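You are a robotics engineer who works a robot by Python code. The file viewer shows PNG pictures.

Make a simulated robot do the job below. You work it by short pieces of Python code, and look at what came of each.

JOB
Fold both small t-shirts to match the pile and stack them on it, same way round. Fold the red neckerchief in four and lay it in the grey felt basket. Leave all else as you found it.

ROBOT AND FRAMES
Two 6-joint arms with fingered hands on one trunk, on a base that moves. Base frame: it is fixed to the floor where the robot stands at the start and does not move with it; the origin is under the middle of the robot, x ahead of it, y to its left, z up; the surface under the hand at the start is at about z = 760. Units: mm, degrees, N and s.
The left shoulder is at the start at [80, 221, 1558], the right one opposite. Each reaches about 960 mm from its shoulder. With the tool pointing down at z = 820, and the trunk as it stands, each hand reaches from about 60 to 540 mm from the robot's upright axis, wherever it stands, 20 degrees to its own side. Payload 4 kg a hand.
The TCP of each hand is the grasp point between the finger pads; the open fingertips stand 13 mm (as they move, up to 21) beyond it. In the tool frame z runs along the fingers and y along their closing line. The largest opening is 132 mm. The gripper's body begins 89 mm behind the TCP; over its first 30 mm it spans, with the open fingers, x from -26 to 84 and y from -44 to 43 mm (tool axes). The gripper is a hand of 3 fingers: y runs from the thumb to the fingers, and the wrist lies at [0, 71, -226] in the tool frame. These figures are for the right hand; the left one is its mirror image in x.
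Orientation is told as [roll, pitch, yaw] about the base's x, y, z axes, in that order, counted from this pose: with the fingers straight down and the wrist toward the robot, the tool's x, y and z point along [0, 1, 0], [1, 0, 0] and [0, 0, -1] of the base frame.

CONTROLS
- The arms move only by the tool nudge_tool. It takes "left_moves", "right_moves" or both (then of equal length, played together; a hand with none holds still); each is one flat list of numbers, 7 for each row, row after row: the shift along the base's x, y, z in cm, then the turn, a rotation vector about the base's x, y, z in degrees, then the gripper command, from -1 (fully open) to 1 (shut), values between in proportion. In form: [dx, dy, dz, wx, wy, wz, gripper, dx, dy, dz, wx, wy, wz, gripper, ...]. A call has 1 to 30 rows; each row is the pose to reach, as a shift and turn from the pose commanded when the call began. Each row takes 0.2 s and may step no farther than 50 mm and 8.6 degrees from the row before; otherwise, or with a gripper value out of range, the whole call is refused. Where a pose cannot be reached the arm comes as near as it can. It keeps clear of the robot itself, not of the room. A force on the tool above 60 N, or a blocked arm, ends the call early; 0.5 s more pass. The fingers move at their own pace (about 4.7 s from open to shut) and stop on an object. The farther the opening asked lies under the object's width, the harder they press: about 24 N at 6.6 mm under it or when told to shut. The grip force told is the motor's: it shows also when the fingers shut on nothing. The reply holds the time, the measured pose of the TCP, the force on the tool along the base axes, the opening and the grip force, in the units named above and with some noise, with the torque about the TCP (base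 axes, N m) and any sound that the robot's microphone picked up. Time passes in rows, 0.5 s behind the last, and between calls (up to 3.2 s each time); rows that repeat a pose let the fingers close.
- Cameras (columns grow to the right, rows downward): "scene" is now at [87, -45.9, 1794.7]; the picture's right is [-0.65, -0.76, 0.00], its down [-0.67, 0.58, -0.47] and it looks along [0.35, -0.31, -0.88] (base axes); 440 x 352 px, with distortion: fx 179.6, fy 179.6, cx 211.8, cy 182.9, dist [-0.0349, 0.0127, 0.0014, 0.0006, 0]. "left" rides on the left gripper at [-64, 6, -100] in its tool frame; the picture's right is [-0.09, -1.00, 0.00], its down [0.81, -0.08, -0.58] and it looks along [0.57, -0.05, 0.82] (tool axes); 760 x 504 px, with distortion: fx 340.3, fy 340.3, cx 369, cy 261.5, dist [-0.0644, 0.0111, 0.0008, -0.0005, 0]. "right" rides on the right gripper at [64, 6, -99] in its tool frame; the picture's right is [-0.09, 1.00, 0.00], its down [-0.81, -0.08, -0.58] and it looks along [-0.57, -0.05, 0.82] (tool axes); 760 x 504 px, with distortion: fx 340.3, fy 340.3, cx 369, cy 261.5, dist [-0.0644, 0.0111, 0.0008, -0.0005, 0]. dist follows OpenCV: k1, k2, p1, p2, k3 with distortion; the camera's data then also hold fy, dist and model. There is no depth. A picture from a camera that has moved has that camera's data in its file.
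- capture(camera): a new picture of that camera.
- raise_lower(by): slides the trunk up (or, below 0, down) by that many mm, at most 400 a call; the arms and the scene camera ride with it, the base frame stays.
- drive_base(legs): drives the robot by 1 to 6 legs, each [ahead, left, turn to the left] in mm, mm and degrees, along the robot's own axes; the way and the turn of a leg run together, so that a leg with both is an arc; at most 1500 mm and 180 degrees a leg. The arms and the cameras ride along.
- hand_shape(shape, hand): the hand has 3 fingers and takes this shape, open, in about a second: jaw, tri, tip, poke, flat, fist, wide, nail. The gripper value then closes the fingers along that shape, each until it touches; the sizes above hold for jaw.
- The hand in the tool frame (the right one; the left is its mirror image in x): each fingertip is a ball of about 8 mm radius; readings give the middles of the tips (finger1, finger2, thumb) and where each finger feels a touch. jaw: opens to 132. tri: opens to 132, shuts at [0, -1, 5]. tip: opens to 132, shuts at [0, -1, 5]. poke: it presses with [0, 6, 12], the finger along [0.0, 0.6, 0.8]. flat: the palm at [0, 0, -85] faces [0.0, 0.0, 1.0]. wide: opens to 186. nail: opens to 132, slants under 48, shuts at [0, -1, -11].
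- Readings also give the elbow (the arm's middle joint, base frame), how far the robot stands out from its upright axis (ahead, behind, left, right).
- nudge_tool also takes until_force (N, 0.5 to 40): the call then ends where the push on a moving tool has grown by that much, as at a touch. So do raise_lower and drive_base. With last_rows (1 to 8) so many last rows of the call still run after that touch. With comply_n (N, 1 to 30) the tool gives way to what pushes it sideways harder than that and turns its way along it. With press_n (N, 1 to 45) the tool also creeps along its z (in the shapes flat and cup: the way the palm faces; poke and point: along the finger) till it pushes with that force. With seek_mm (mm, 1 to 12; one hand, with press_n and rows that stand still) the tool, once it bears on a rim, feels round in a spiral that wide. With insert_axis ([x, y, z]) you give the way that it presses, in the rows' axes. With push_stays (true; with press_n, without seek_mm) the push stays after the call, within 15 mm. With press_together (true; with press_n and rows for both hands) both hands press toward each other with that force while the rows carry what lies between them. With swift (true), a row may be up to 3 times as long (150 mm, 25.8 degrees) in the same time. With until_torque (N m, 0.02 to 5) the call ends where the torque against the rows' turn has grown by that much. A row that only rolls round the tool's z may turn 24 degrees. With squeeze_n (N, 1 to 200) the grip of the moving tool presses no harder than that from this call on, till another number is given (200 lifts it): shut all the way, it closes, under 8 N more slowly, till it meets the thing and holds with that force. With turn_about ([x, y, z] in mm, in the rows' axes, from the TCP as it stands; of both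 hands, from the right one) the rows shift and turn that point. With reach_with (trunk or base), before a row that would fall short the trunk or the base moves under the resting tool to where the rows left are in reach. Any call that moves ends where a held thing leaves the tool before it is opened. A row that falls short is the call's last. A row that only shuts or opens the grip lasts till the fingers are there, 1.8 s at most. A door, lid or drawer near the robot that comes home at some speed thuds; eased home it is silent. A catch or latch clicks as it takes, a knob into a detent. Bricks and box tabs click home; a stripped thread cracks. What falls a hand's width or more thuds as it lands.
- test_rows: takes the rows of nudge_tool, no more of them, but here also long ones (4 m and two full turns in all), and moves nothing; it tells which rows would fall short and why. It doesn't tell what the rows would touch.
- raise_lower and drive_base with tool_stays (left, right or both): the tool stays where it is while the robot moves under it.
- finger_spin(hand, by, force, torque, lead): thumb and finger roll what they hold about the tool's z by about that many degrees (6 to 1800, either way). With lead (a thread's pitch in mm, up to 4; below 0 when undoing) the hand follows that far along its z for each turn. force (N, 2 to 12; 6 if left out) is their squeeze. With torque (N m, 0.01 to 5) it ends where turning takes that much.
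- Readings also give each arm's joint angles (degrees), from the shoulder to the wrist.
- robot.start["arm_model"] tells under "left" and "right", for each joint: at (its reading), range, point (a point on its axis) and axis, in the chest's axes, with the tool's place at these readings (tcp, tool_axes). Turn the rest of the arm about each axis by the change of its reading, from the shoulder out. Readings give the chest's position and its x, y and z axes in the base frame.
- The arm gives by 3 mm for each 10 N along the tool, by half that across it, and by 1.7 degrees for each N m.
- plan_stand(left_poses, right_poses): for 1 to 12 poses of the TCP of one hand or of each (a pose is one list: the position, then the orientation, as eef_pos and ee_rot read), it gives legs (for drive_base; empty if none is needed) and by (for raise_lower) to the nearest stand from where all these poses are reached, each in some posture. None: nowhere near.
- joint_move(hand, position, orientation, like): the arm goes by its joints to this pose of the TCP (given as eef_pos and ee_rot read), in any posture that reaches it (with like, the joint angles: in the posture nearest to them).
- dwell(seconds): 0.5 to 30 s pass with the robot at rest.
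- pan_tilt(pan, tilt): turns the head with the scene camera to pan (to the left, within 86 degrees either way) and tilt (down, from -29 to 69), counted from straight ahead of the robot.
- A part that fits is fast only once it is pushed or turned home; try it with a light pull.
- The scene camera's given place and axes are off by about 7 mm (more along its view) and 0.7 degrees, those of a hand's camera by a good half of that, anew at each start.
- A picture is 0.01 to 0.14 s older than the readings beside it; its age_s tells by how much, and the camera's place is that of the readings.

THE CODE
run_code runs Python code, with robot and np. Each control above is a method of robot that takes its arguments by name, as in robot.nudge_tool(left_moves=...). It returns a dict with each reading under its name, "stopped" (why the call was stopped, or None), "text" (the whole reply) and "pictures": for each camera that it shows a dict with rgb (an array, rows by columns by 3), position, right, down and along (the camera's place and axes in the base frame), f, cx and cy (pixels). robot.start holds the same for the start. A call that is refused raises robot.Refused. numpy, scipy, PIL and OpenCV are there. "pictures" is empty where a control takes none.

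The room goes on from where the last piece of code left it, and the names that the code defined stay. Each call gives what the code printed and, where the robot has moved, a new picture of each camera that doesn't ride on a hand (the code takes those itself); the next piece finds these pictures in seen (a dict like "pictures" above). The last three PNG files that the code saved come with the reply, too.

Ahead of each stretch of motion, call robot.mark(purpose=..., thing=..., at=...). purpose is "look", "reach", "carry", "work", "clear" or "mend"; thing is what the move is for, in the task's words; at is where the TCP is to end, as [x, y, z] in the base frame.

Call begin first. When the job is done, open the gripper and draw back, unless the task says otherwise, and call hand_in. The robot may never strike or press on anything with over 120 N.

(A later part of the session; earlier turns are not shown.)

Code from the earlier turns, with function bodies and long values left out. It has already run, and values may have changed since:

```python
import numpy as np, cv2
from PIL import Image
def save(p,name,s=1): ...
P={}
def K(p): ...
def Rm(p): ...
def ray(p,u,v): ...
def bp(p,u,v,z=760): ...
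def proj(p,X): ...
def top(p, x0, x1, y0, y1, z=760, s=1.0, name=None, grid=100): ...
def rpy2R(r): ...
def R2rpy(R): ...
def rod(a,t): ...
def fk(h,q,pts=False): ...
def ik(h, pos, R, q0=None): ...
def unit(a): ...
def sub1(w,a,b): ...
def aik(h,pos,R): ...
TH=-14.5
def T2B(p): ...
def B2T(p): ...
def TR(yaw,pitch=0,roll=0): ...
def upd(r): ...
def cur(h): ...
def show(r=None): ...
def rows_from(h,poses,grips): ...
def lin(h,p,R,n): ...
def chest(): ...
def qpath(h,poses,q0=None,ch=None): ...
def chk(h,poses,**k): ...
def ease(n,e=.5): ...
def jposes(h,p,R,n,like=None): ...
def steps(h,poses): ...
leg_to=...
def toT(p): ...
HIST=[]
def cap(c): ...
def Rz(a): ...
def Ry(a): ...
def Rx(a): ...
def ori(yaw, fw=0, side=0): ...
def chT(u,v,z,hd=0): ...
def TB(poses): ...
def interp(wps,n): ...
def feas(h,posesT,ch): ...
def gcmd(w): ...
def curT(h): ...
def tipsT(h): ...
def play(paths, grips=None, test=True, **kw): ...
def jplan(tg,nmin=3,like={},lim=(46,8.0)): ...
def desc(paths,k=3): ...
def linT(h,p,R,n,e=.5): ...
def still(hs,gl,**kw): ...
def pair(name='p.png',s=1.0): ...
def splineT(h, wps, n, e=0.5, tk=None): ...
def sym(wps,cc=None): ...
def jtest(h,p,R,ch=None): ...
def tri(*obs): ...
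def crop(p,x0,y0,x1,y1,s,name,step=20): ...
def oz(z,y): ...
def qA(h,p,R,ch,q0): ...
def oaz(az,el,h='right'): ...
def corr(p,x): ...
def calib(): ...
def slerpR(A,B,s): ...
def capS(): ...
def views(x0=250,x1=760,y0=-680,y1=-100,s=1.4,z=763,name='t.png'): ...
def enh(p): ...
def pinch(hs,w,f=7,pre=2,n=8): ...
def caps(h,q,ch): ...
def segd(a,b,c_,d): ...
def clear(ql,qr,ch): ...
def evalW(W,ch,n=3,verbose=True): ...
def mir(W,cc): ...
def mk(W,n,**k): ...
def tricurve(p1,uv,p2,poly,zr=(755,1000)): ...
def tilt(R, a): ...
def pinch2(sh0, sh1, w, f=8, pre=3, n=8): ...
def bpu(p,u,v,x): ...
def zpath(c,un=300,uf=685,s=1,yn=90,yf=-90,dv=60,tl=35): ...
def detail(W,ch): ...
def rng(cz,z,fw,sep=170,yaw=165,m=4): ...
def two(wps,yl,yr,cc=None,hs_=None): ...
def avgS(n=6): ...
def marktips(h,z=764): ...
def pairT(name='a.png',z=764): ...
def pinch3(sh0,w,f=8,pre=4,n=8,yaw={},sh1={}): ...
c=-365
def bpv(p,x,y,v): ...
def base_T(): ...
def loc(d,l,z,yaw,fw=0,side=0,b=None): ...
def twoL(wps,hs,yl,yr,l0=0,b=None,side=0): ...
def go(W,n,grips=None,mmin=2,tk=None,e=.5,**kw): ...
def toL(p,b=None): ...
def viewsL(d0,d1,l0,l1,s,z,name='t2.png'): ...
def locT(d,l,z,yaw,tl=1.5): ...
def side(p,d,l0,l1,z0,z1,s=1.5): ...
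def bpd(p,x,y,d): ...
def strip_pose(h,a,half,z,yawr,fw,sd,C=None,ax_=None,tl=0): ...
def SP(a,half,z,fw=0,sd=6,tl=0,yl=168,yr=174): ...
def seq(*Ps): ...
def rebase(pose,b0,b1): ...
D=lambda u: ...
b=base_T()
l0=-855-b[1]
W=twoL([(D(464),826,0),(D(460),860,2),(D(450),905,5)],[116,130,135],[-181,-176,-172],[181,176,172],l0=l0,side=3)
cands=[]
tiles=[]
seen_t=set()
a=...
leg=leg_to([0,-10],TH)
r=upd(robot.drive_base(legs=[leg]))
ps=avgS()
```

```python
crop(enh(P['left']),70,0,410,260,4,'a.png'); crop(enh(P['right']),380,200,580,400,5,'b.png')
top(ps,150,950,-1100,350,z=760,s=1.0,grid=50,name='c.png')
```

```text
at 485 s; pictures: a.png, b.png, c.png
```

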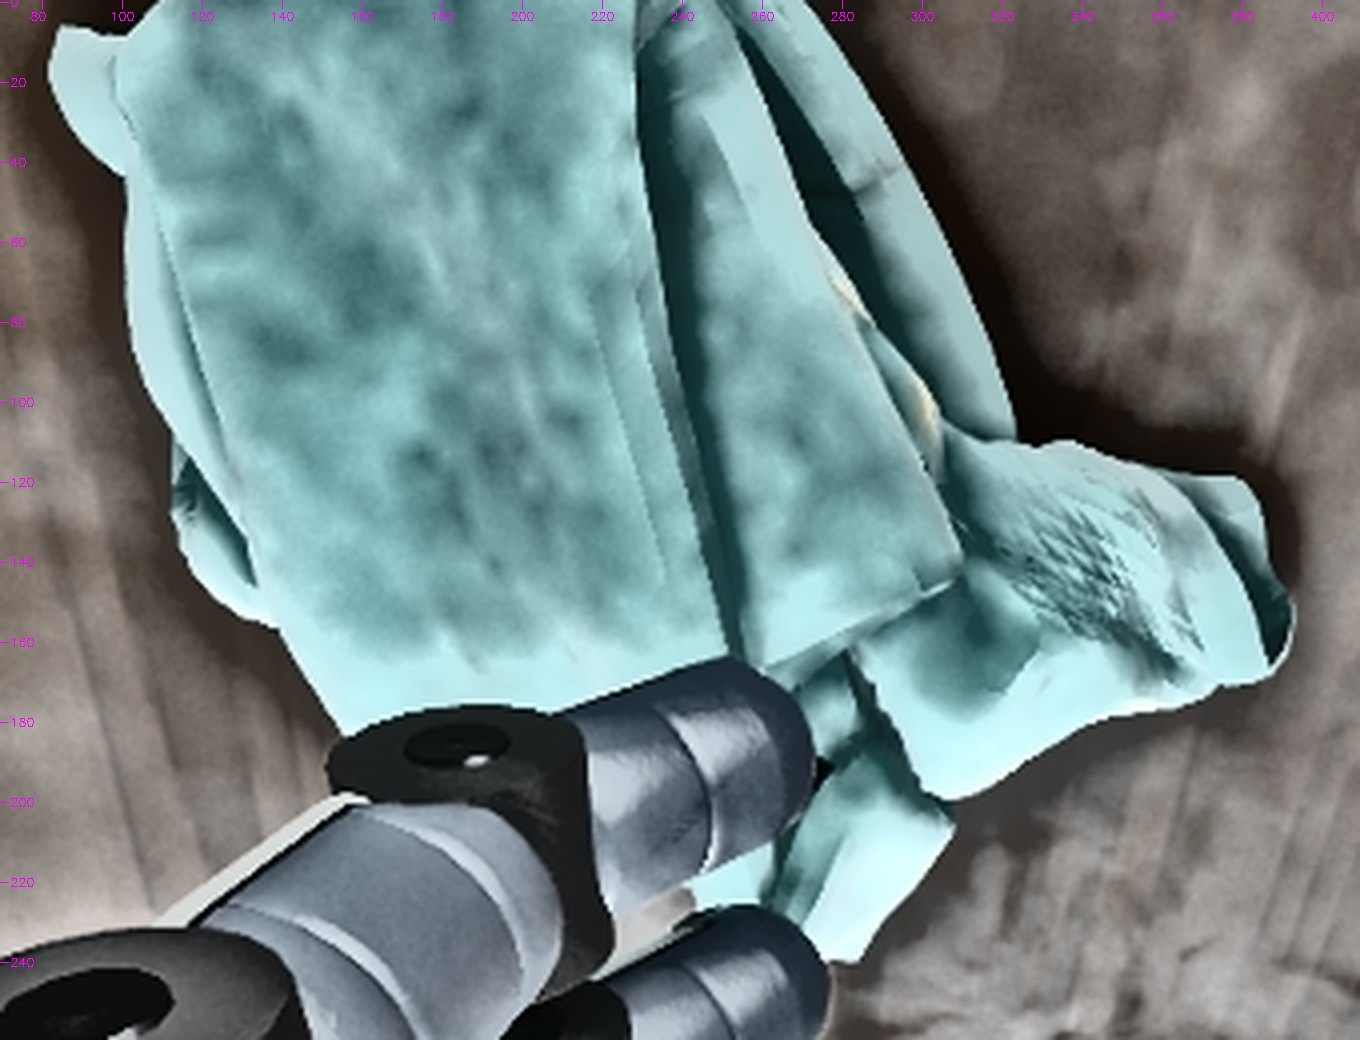

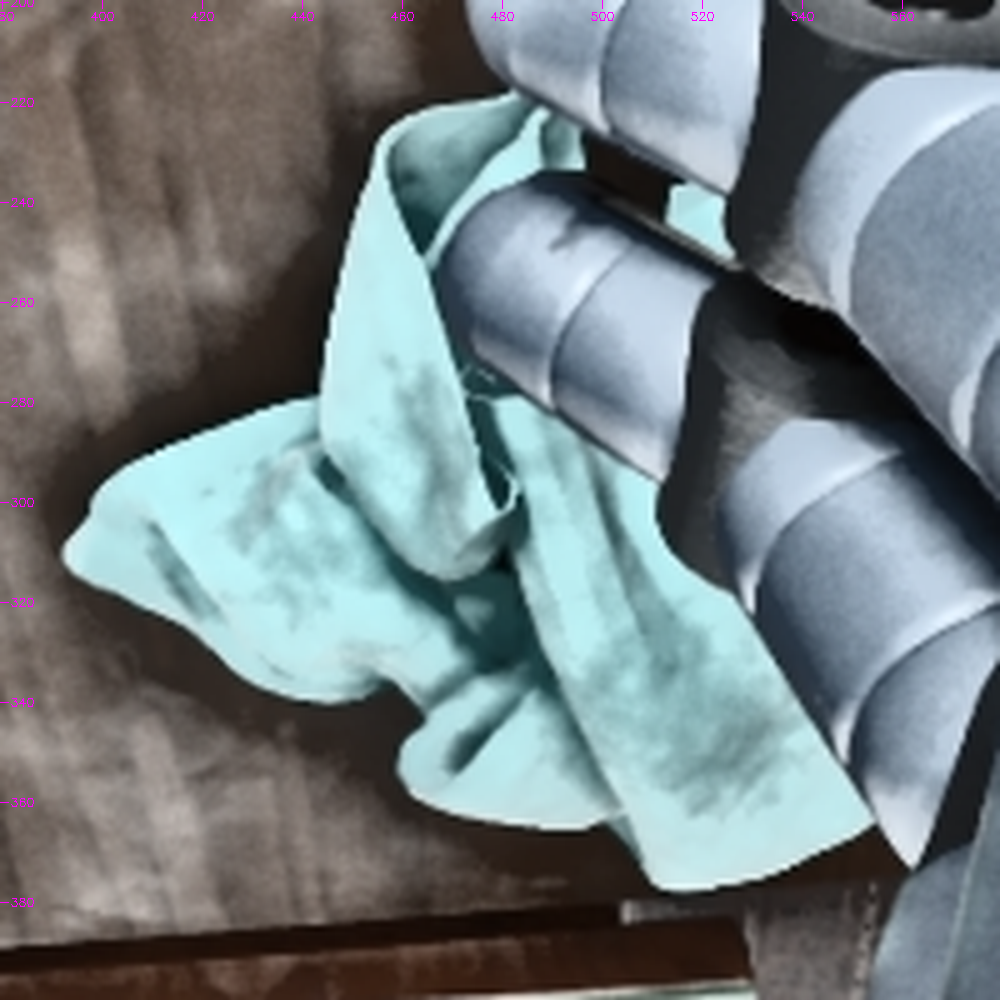

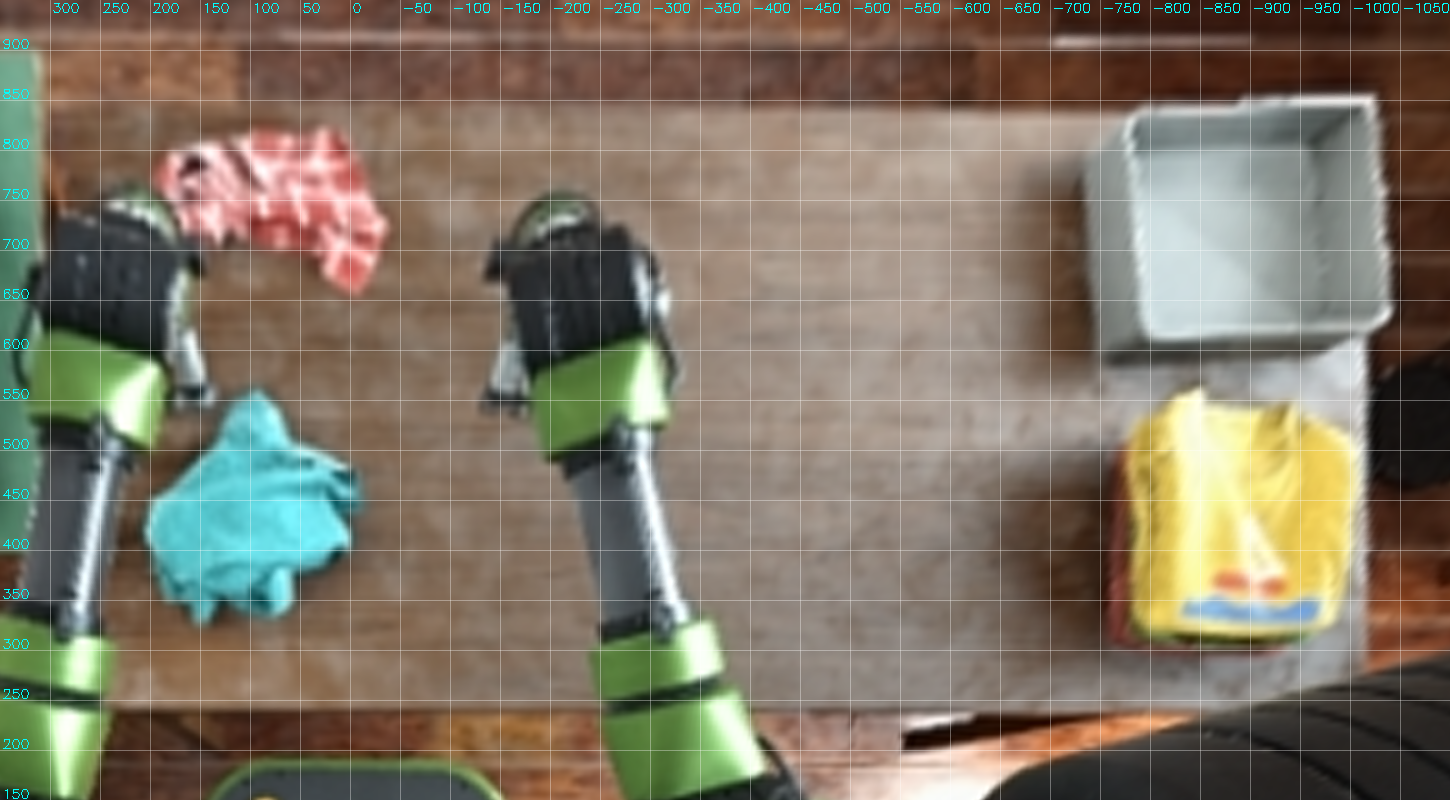

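```python
import inspect
show()
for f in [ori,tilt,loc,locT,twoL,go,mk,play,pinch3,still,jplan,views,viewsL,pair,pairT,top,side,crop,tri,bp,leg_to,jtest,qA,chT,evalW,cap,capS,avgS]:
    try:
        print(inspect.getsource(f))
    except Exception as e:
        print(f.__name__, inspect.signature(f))
```

```text
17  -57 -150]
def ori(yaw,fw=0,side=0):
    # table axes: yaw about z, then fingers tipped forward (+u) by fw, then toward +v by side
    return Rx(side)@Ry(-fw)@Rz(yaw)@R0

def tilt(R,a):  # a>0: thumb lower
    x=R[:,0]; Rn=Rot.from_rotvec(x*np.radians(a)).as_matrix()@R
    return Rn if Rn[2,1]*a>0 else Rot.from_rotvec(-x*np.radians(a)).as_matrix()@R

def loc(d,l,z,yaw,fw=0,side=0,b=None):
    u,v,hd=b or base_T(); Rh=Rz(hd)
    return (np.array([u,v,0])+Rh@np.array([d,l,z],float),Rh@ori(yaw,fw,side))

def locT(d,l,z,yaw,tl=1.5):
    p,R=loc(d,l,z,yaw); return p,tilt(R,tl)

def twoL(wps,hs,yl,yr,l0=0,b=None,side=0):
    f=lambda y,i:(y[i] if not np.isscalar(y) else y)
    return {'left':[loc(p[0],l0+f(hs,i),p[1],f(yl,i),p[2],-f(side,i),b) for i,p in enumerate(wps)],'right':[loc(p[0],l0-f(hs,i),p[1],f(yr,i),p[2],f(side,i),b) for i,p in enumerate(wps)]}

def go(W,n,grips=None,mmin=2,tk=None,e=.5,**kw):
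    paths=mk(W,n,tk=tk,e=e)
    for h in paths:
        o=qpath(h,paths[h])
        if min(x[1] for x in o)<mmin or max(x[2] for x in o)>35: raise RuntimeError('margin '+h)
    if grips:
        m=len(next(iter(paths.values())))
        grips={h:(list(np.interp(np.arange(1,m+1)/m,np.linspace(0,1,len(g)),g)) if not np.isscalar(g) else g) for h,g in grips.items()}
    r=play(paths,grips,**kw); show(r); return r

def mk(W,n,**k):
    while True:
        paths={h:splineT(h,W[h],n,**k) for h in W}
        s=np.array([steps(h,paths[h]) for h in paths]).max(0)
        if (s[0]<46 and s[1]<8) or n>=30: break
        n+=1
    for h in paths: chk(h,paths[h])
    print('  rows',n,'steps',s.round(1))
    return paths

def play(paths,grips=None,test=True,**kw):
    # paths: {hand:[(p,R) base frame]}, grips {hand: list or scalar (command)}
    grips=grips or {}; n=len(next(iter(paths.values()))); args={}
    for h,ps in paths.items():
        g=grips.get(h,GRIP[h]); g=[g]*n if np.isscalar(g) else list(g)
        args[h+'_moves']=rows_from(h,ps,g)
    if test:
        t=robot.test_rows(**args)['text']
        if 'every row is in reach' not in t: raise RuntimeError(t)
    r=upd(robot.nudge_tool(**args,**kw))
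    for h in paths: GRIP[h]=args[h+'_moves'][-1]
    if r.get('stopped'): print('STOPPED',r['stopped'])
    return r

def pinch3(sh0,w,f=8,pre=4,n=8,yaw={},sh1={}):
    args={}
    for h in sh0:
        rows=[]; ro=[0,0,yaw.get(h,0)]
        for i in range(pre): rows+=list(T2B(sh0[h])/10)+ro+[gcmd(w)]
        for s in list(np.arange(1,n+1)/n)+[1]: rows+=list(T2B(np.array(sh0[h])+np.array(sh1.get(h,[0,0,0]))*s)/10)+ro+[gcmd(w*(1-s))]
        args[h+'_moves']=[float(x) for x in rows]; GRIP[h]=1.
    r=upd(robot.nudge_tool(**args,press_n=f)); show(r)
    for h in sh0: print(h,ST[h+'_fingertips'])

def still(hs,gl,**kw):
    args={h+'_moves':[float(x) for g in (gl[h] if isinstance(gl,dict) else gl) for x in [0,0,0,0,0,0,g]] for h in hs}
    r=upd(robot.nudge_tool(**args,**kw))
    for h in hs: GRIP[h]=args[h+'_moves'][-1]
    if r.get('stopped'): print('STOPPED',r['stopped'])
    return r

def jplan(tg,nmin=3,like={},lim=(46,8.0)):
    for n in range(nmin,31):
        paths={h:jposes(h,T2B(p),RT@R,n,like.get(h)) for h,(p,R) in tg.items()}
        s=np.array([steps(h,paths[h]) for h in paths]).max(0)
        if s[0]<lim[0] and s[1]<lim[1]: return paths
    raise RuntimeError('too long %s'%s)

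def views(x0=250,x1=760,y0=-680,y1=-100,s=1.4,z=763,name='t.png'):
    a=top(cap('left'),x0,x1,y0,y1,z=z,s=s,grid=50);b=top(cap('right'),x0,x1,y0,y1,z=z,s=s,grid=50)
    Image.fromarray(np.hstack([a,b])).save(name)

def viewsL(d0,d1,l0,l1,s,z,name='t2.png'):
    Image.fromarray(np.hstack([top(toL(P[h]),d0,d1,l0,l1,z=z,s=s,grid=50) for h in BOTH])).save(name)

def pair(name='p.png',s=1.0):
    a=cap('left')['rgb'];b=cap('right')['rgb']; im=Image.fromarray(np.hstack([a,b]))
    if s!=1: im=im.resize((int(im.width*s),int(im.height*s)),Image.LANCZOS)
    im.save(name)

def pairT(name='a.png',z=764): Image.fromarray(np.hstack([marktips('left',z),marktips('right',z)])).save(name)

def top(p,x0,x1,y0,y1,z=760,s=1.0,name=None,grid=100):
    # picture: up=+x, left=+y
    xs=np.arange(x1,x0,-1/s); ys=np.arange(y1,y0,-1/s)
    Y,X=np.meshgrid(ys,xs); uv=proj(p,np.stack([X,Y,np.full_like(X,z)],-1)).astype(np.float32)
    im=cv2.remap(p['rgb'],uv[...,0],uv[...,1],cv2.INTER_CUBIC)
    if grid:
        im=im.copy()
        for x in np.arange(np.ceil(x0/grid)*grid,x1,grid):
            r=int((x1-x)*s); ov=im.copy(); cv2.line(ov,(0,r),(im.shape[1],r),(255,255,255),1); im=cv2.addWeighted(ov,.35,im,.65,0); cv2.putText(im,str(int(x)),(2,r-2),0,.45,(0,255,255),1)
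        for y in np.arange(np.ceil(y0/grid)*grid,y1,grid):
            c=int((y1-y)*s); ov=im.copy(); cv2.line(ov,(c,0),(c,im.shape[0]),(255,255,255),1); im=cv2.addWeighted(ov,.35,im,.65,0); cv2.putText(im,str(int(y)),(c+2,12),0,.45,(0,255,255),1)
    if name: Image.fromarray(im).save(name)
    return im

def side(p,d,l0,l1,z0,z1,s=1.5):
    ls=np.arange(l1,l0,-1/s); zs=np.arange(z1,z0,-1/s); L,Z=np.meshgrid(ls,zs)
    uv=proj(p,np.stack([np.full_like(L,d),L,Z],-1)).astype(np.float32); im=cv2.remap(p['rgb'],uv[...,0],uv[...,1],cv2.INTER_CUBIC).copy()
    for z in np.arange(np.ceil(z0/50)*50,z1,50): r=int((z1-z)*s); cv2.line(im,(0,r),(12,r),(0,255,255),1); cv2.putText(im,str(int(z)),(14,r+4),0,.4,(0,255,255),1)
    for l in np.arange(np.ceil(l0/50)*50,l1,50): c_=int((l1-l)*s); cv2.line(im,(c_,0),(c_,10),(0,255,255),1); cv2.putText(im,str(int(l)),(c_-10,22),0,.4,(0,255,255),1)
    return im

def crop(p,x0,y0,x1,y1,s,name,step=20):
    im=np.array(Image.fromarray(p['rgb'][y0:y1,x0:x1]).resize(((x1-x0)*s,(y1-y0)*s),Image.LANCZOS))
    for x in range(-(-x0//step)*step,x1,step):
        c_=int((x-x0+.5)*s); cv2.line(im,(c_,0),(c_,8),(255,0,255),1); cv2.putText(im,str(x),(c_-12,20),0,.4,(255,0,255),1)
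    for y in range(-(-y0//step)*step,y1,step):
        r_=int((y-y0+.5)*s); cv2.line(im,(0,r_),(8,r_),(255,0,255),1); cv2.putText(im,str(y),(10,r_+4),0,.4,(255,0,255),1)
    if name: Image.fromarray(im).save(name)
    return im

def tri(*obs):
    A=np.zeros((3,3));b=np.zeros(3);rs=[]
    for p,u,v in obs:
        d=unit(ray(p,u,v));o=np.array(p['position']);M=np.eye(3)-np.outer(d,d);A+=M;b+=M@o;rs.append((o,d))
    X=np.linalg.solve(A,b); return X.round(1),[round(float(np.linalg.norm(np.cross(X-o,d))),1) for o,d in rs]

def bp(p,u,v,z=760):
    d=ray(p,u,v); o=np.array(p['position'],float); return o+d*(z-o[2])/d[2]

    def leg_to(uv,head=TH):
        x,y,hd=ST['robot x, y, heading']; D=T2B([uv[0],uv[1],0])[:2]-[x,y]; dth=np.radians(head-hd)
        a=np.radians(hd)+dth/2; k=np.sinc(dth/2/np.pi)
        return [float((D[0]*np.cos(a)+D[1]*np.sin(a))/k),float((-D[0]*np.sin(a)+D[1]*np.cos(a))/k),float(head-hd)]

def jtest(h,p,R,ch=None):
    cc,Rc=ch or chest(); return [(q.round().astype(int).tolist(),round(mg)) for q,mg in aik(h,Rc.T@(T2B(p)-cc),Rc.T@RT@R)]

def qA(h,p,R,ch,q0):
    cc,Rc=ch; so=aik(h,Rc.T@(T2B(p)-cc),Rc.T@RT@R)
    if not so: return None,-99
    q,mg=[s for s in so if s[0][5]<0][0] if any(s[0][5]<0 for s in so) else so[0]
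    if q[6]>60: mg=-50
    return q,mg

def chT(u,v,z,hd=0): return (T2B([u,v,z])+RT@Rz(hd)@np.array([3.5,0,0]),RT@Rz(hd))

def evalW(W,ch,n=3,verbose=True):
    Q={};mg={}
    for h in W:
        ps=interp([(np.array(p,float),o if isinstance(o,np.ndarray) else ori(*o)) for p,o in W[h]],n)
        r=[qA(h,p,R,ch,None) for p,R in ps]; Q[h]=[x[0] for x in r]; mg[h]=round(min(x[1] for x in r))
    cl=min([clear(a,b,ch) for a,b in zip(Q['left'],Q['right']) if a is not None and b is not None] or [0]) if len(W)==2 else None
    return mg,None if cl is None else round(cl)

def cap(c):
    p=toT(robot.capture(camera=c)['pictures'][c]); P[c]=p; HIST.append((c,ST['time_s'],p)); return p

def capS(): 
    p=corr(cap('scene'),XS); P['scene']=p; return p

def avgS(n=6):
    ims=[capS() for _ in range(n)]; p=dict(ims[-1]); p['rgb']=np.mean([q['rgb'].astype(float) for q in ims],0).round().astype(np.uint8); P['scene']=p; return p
at 485 s; pictures: none, as the robot has not moved
```

```python
show()
def avgC(c,n=5):
    ims=[cap(c) for _ in range(n)]; p=dict(ims[-1]); p['rgb']=np.mean([q['rgb'].astype(float) for q in ims],0).round().astype(np.uint8); P[c]=p; return p
pl=avgC('left'); pr=avgC('right'); ps=avgS()
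print(pl['position'],pr['position'],ps['position'])
Image.fromarray(np.hstack([pl['rgb'],pr['rgb']])).save('a.png')
Image.fromarray(ps['rgb']).resize((1320,1056),Image.LANCZOS).save('s.png')
Image.fromarray(np.hstack([top(p,280,620,-80,260,z=785,s=2.2,grid=50) for p in (pl,pr)])).save('t2.png')
```

```text
t 485.0 stopped None chestT [   5.  -23. 1535.] base [-1.9, -22.3, -14.2]
  left T [514.2 125.1 951.1] rpy [   4.2    4.3 -170.8] F [-0.1 -0.2 -0.4] w 71.6 gf 0.0 q [ -12   -5    0  104  -14  -56 -154]
  right T [ 515.5 -141.5  950.9] rpy [ -4.1   4.4 171.5] F [-0.3 -0.6  0.1] w 71.6 gf 0.1 q [ -16   -4    0  103  -17  -57 -150]
[ 489.93297384  192.39774205 1044.8       ] [ 491.64441873 -210.81709022 1044.6       ] [ 102.46053076  -15.05103779 1776.12769598]
at 485 s; pictures: a.png, s.png, t2.png
```

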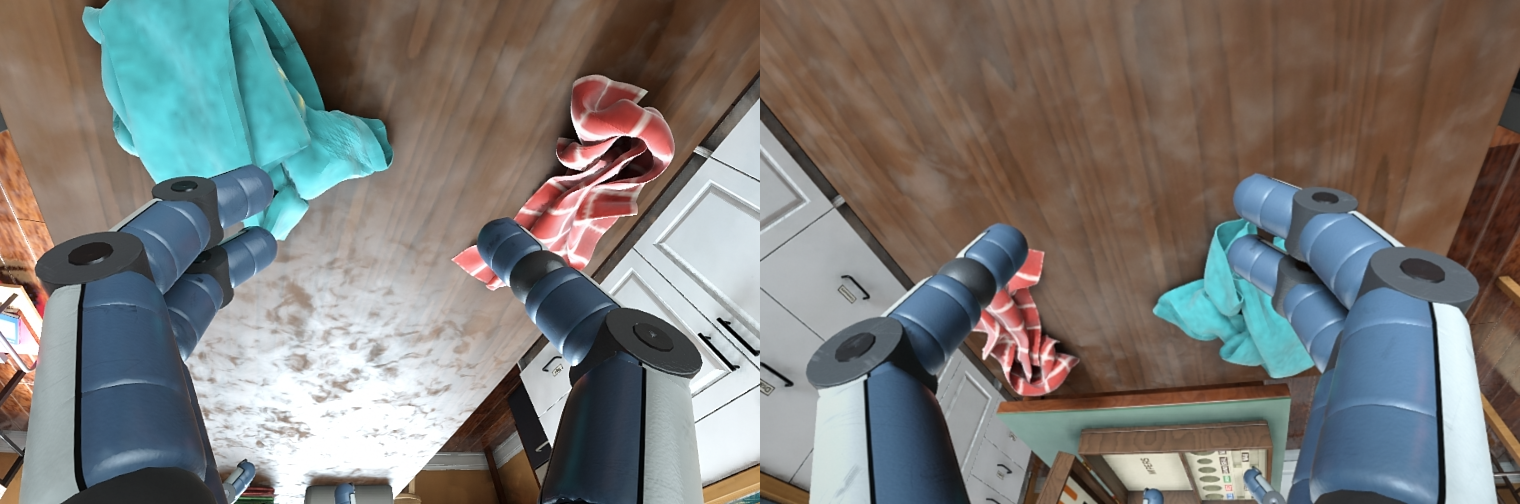

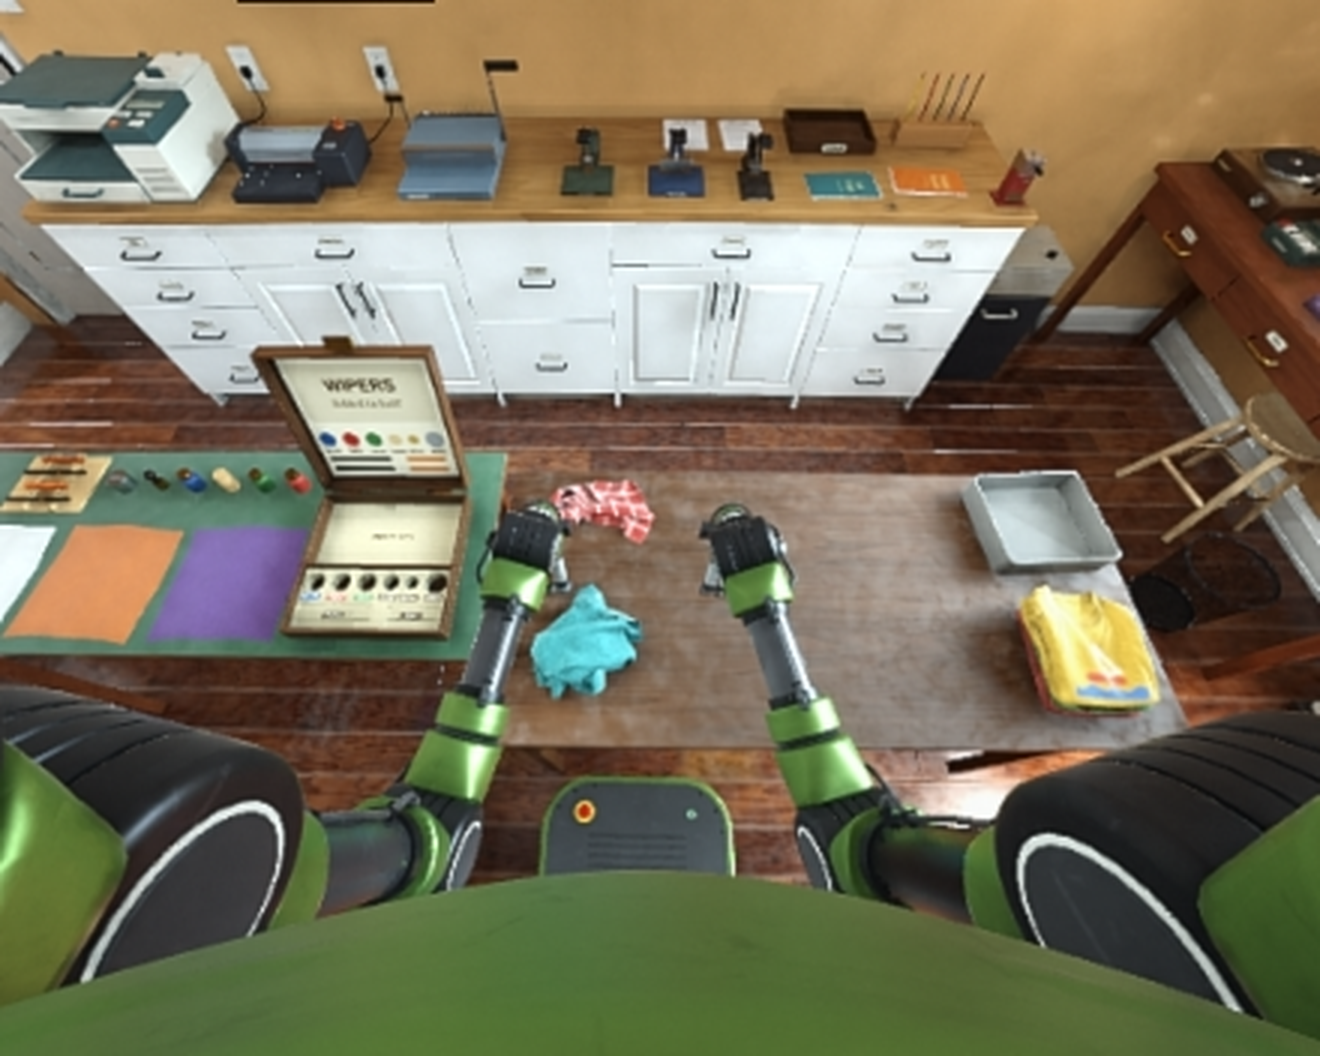

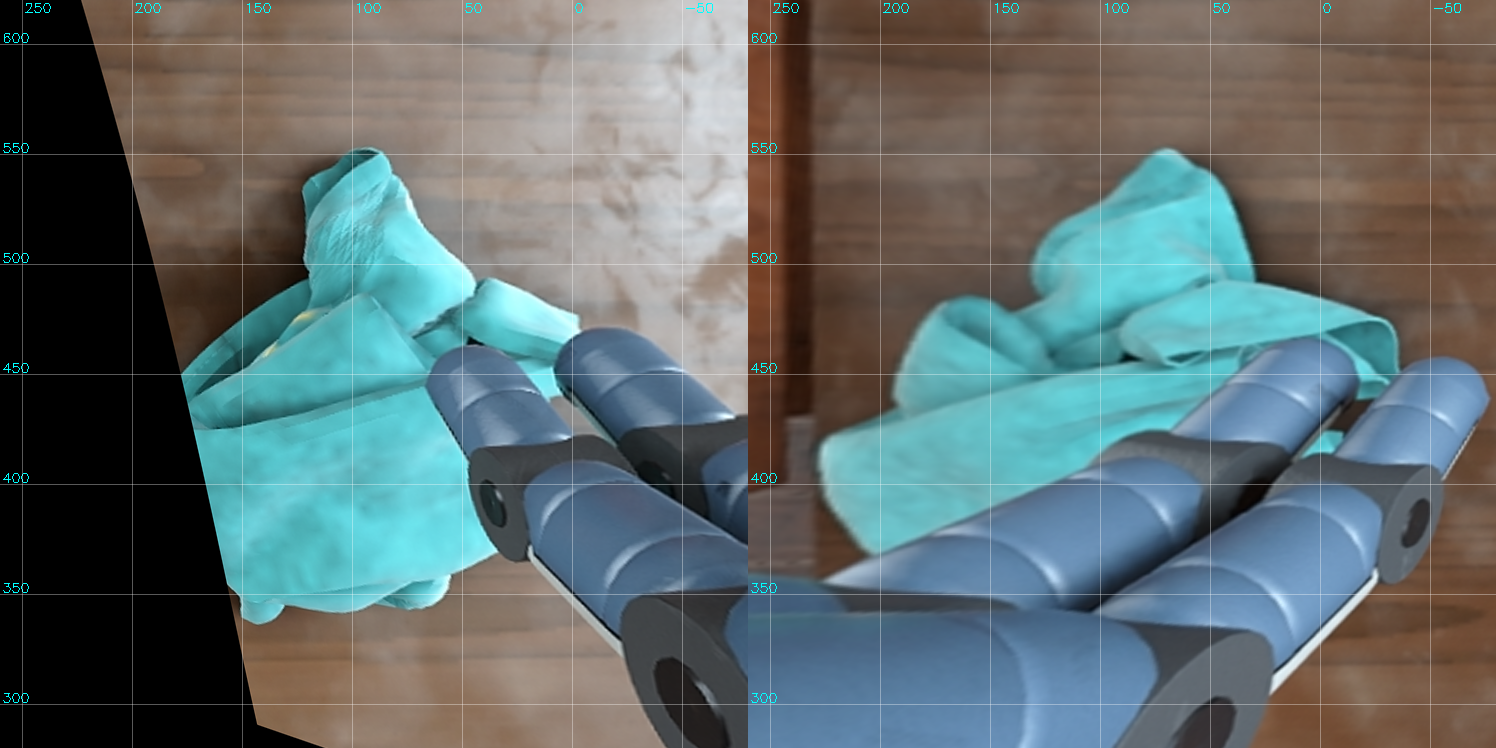

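```python
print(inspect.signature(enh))
a=crop(pl,70,0,410,260,4,None); Image.fromarray(enh(a)).save('a.png')
b=crop(pr,380,200,570,390,6,None); Image.fromarray(enh(b)).save('b.png')
c=crop(ps,168,185,225,242,16,None); Image.fromarray(enh(c)).save('s.png')
```

```text
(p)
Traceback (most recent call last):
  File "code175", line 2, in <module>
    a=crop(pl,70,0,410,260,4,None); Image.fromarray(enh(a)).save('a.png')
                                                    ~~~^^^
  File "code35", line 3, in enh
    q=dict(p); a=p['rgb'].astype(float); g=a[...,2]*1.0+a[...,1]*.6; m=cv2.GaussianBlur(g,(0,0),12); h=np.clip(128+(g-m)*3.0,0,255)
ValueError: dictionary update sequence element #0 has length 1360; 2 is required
at 485 s; pictures: none, as the robot has not moved
```

```python
def clahe(p,cl=3.0):
    q=dict(p); lab=cv2.cvtColor(p['rgb'],cv2.COLOR_RGB2LAB); lab[...,0]=cv2.createCLAHE(cl,(8,6)).apply(lab[...,0]); q['rgb']=cv2.cvtColor(lab,cv2.COLOR_LAB2RGB); return q
crop(clahe(pl),70,0,410,260,4,'a.png')
crop(clahe(pr),380,200,570,390,6,'b.png')
crop(ps,168,185,225,242,16,'s.png',step=10);
```

```text
at 485 s; pictures: a.png, b.png, s.png
```

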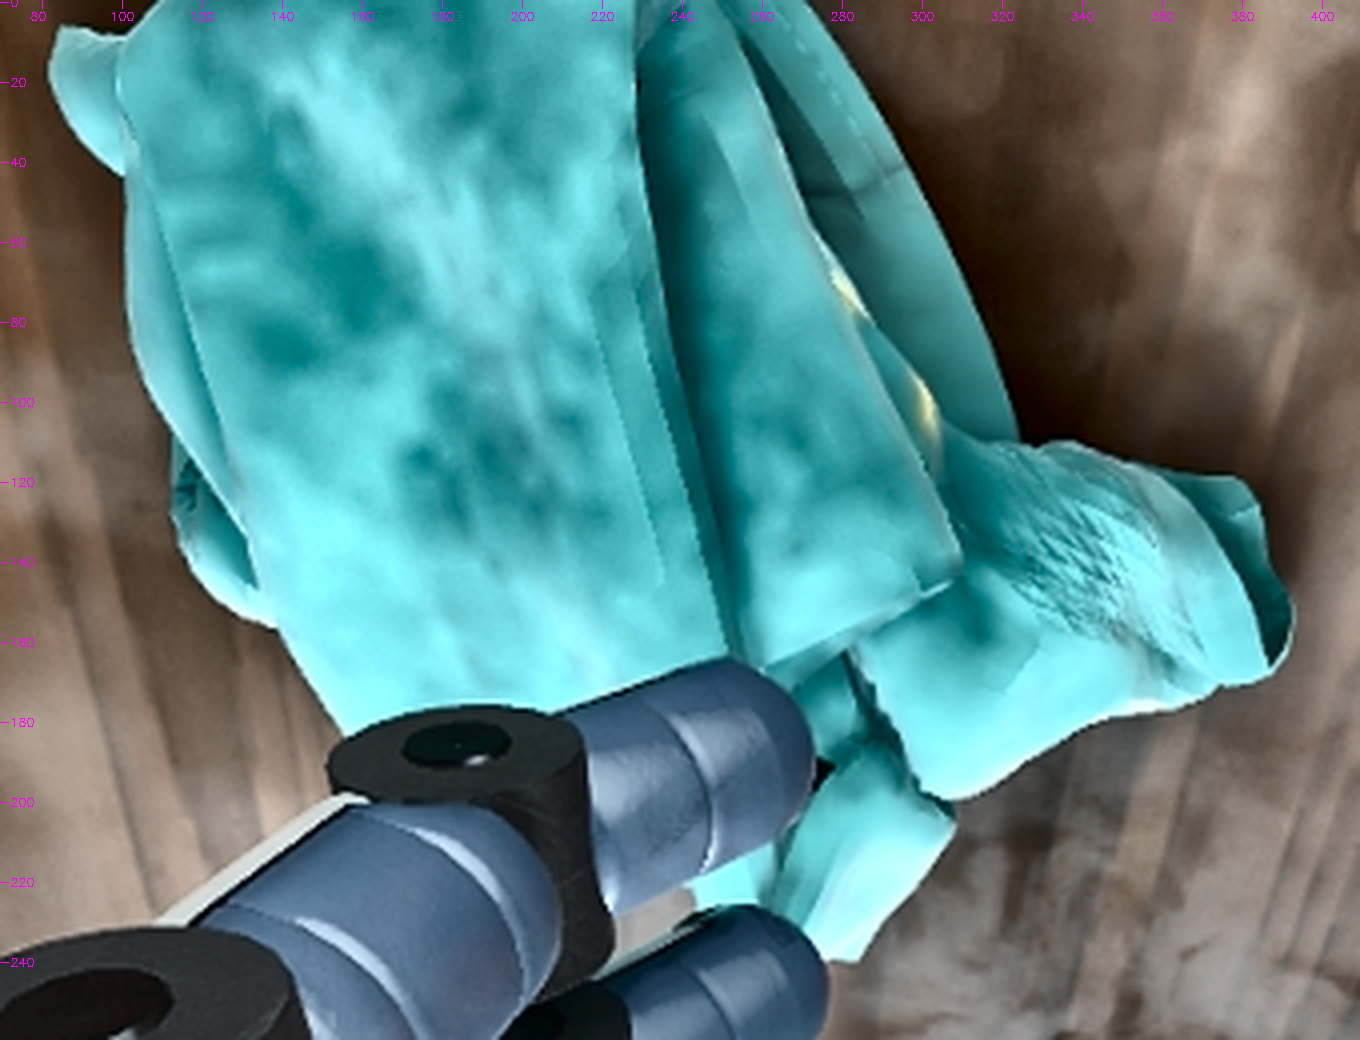

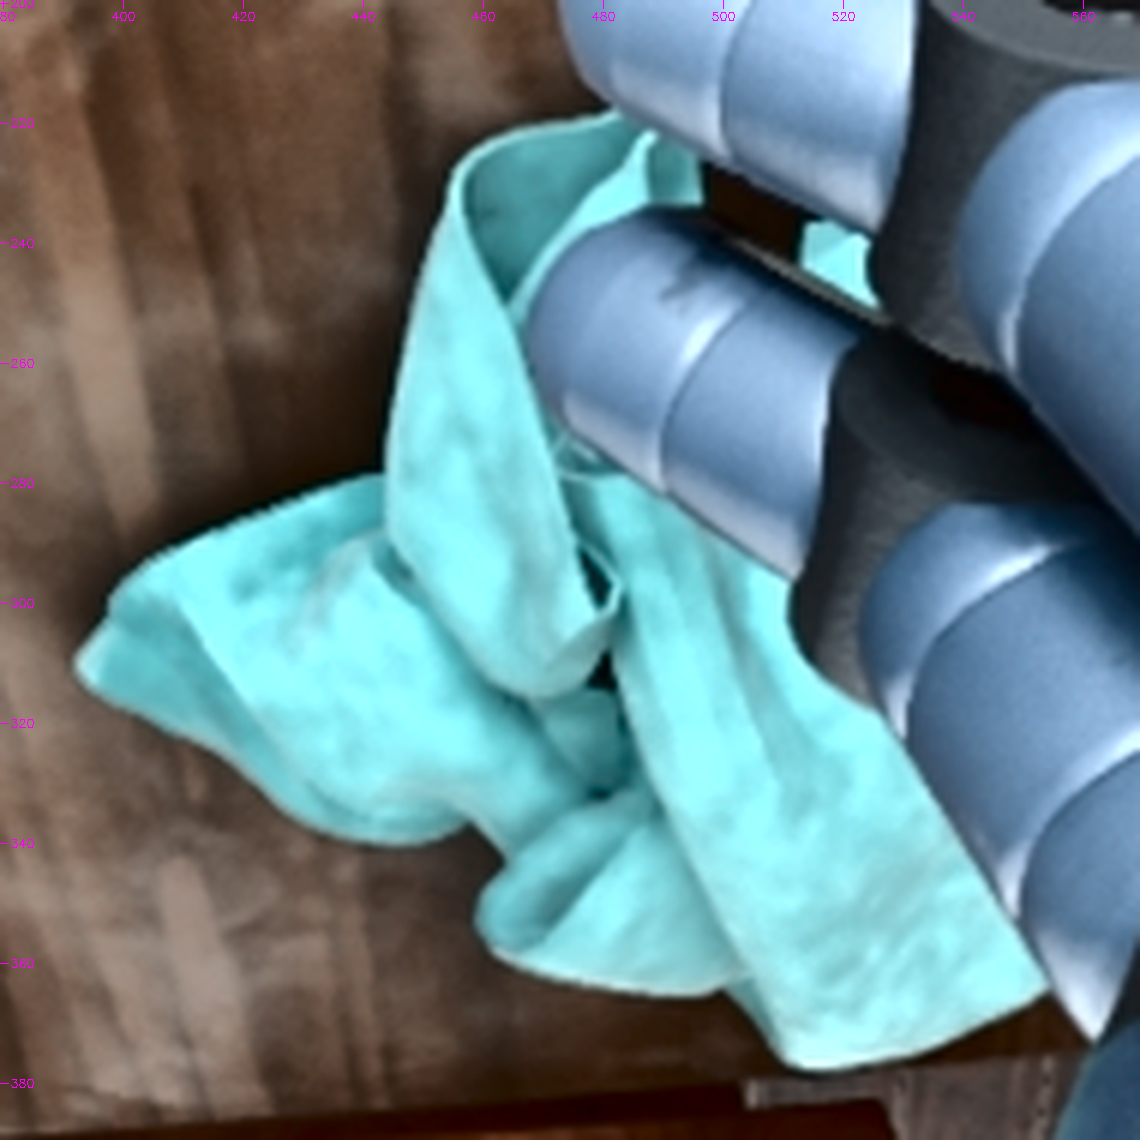

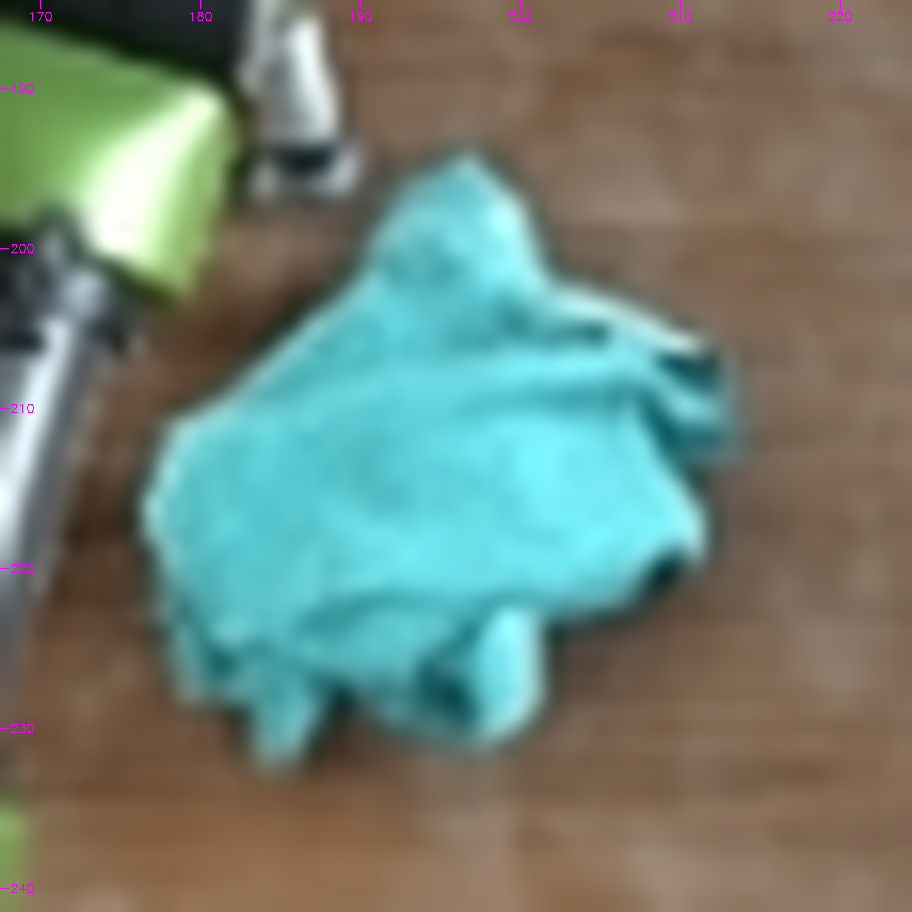

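```python
ts=sorted(set(round(t) for c,t,p in HIST if c=='left')); print(ts)
def H(c,t): return min([x for x in HIST if x[0]==c],key=lambda x:abs(x[1]-t))[2]
sel=[t for t in ts if 20<t<420][::3][:24]
ims=[cv2.putText(cv2.resize(H('left',t)['rgb'],(304,202),interpolation=cv2.INTER_AREA).copy(),str(t),(5,20),0,.7,(255,0,255),2) for t in sel]
while len(ims)%5: ims.append(np.zeros_like(ims[0]))
Image.fromarray(np.vstack([np.hstack(ims[i:i+5]) for i in range(0,len(ims),5)])).save('a.png')
print(tri((pl,310,143),(pr,459,352)), tri((pl,392,158),(pr,393,310)))
```

```text
[7, 9, 17, 20, 25, 28, 30, 34, 38, 41, 44, 49, 57, 60, 62, 66, 72, 75, 76, 79, 82, 87, 94, 101, 104, 108, 113, 117, 127, 129, 132, 138, 141, 147, 150, 152, 155, 159, 161, 165, 170, 175, 177, 184, 188, 195, 201, 204, 208, 213, 216, 217, 219, 220, 224, 226, 230, 234, 240, 242, 248, 255, 261, 267, 274, 276, 280, 286, 292, 296, 298, 315, 317, 320, 326, 327, 333, 336, 345, 348, 351, 359, 363, 370, 381, 384, 390, 401, 406, 412, 413, 419, 426, 431, 434, 437, 446, 448, 454, 457, 462, 466, 469, 472, 475, 479, 485]
(array([486.8, 106.9, 820.7]), [0.6, 0.6]) (array([556.6,  88.6, 765.8]), [0.4, 0.4])
at 485 s; pictures: a.png
```

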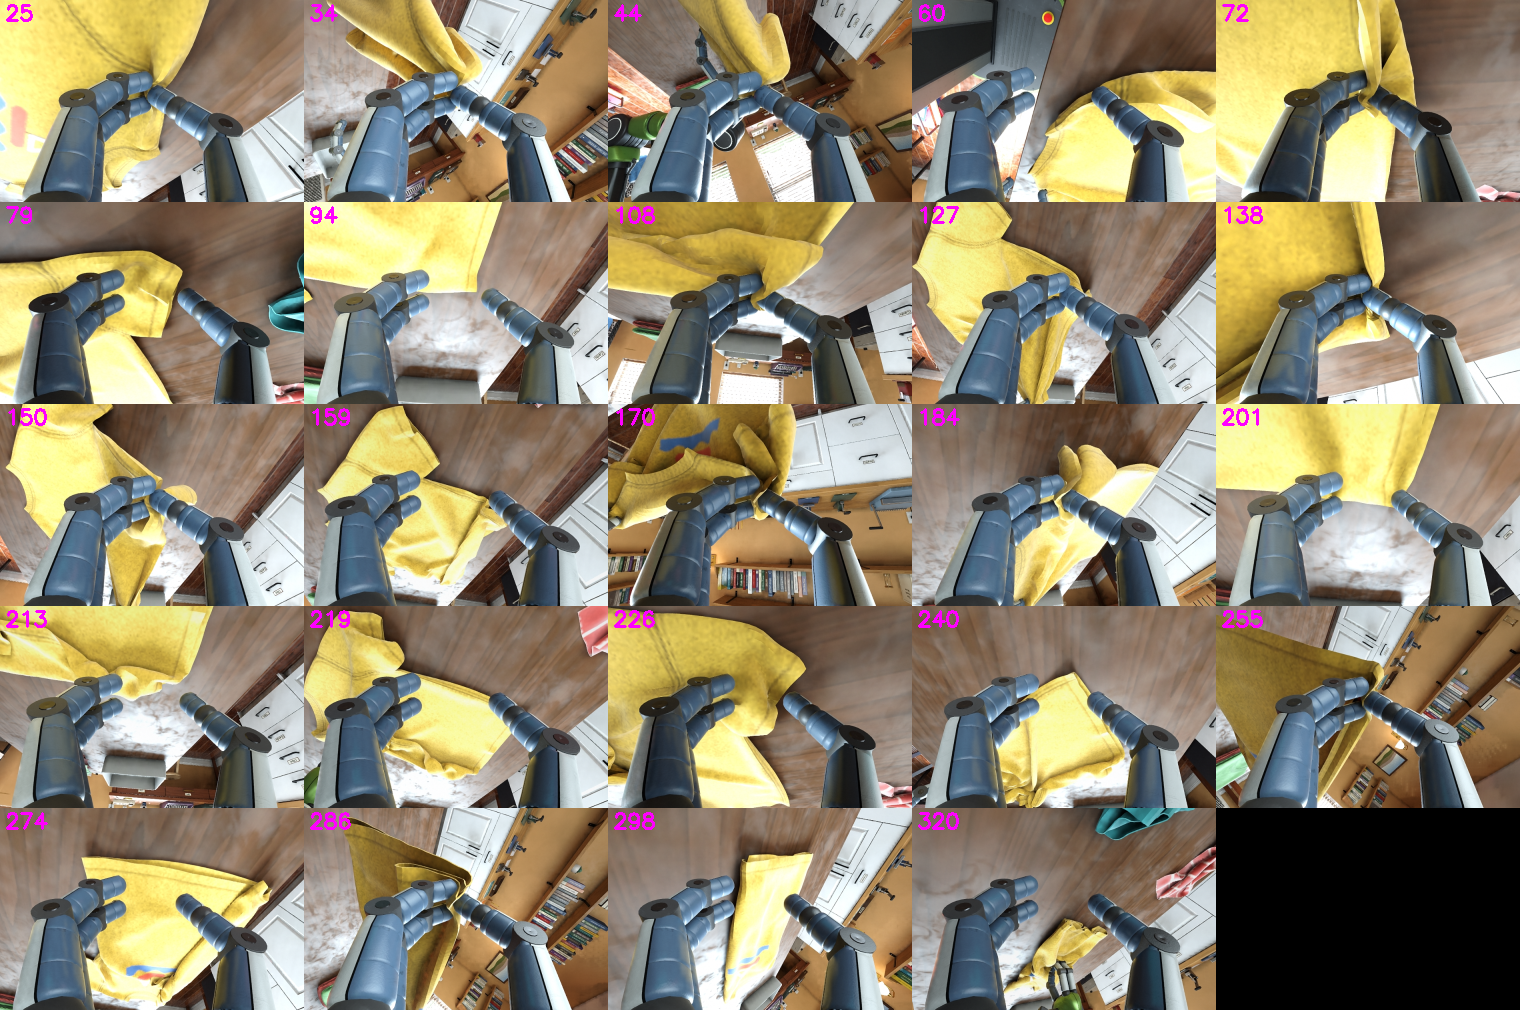

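```python
Image.fromarray(np.vstack([np.hstack([clahe(H('left',t))['rgb'] for t in r]) for r in [(79,159),(240,150)]])).save('a.png')
# stored pictures in which the turquoise heap is large
def tq(p):
    a=p['rgb'].astype(int); return ((a[...,1]>a[...,0]+45)&(a[...,2]>a[...,0]+45)&(abs(a[...,1]-a[...,2])<25)).sum()
L=sorted([(tq(p),c,round(t,1),i) for i,(c,t,p) in enumerate(HIST) if c!='scene' and t<484],reverse=True)[:14]; print(L)
```

```text
[(np.int64(18222), 'left', 7.3, 1), (np.int64(12604), 'left', 9.1, 4), (np.int64(12485), 'left', 390.4, 375), (np.int64(9455), 'left', 401.0, 383), (np.int64(8216), 'left', 315.4, 282), (np.int64(7645), 'right', 177.1, 136), (np.int64(7643), 'left', 317.2, 283), (np.int64(7388), 'left', 319.5, 291), (np.int64(6649), 'right', 212.6, 159), (np.int64(6641), 'right', 212.6, 162), (np.int64(6565), 'right', 104.1, 81), (np.int64(6387), 'right', 104.1, 78), (np.int64(5952), 'right', 446.3, 438), (np.int64(5582), 'right', 108.3, 83)]
at 485 s; pictures: a.png
```

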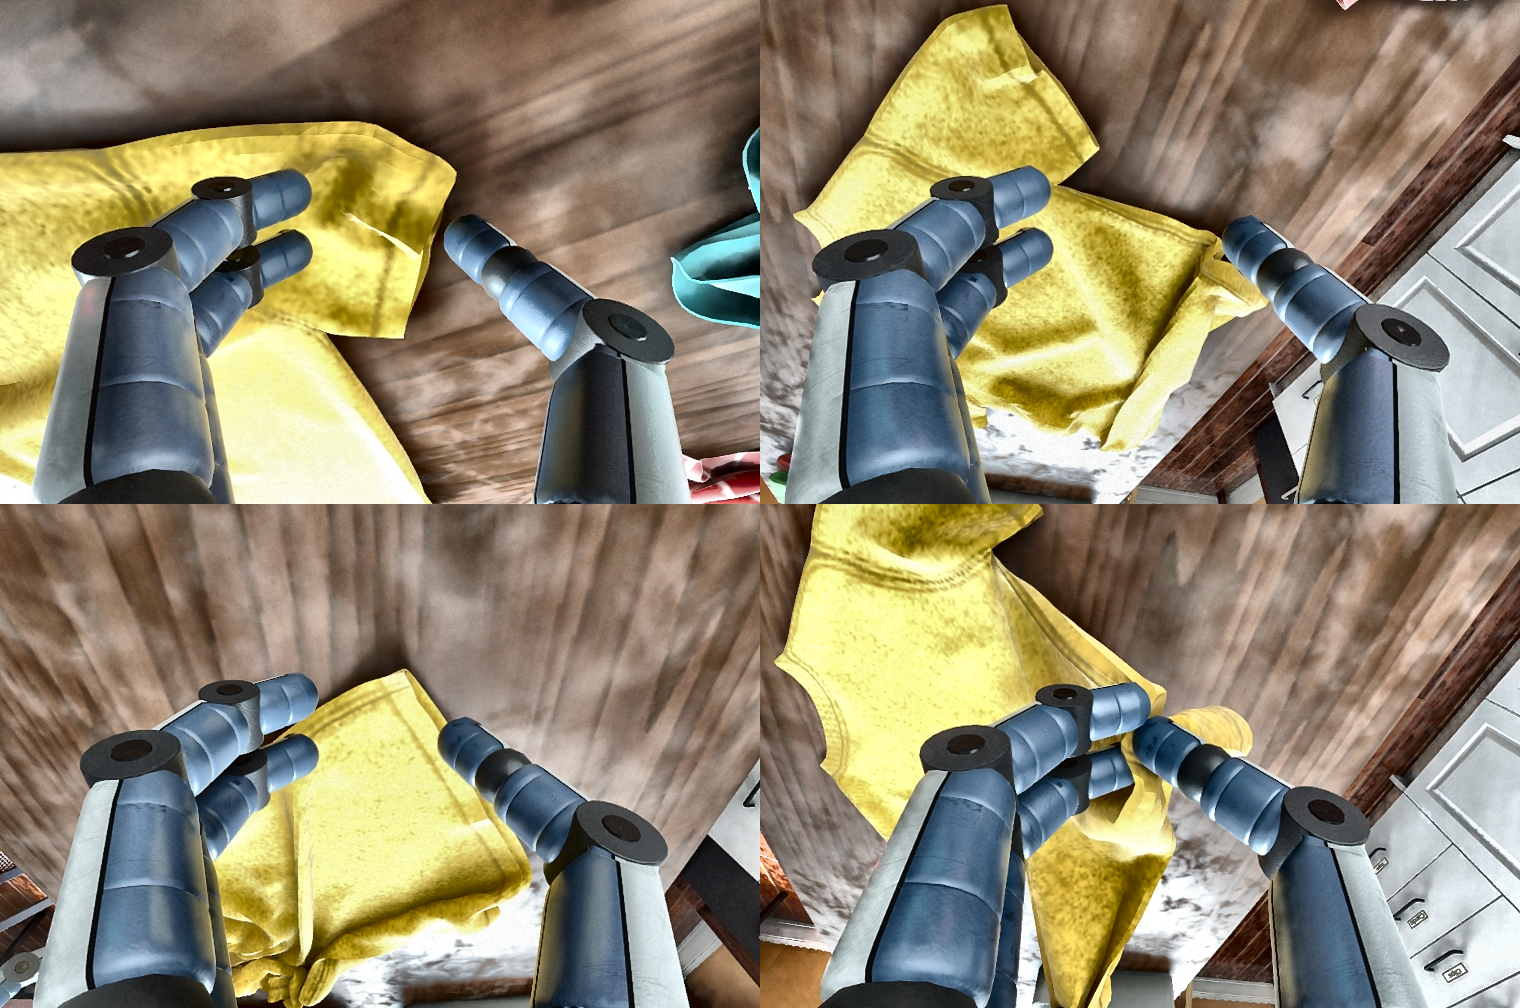

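```python
def tqbox(p,m=25):
    a=p['rgb'].astype(int); k=((a[...,1]>a[...,0]+45)&(a[...,2]>a[...,0]+45)&(abs(a[...,1]-a[...,2])<25)).astype(np.uint8)
    n,lab,st,_=cv2.connectedComponentsWithStats(k); i=1+np.argmax(st[1:,4]); x,y,w,h=st[i,:4]
    return max(0,x-m),max(0,y-m),min(a.shape[1],x+w+m),min(a.shape[0],y+h+m)
ims=[]
for i in [1,4,375,383,282,136]:
    p=HIST[i][2]; b=tqbox(p); s=max(1,int(min(620/(b[2]-b[0]),560/(b[3]-b[1])))); im=crop(clahe(p,2),*b,s,None,step=40)
    c=np.zeros((570,630,3),np.uint8); c[:im.shape[0],:im.shape[1]]=im[:570,:630]; ims.append(c); print(i,np.round(p['position']),np.round(p['along'],2),np.round(p['down'],2))
Image.fromarray(np.vstack([np.hstack(ims[:3]),np.hstack(ims[3:])])).save('a.png')
```

```text
1 [ 391. -221. 1076.] [ 0.54  0.57 -0.62] [-0.46  0.82  0.35]
4 [ 438. -183. 1077.] [ 0.54  0.57 -0.61] [-0.46  0.81  0.35]
375 [ 389. -140. 1185.] [ 0.41 -0.37 -0.83] [ 0.76 -0.37  0.54]
383 [ 401. -105.  891.] [ 0.62 -0.19 -0.76] [ 0.57 -0.57  0.6 ]
282 [334. -45. 945.] [ 0.56 -0.49 -0.67] [ 0.19 -0.71  0.68]
136 [ 739. -551. 1227.] [ 0.42  0.56 -0.72] [0.01 0.79 0.62]
at 485 s; pictures: a.png
```

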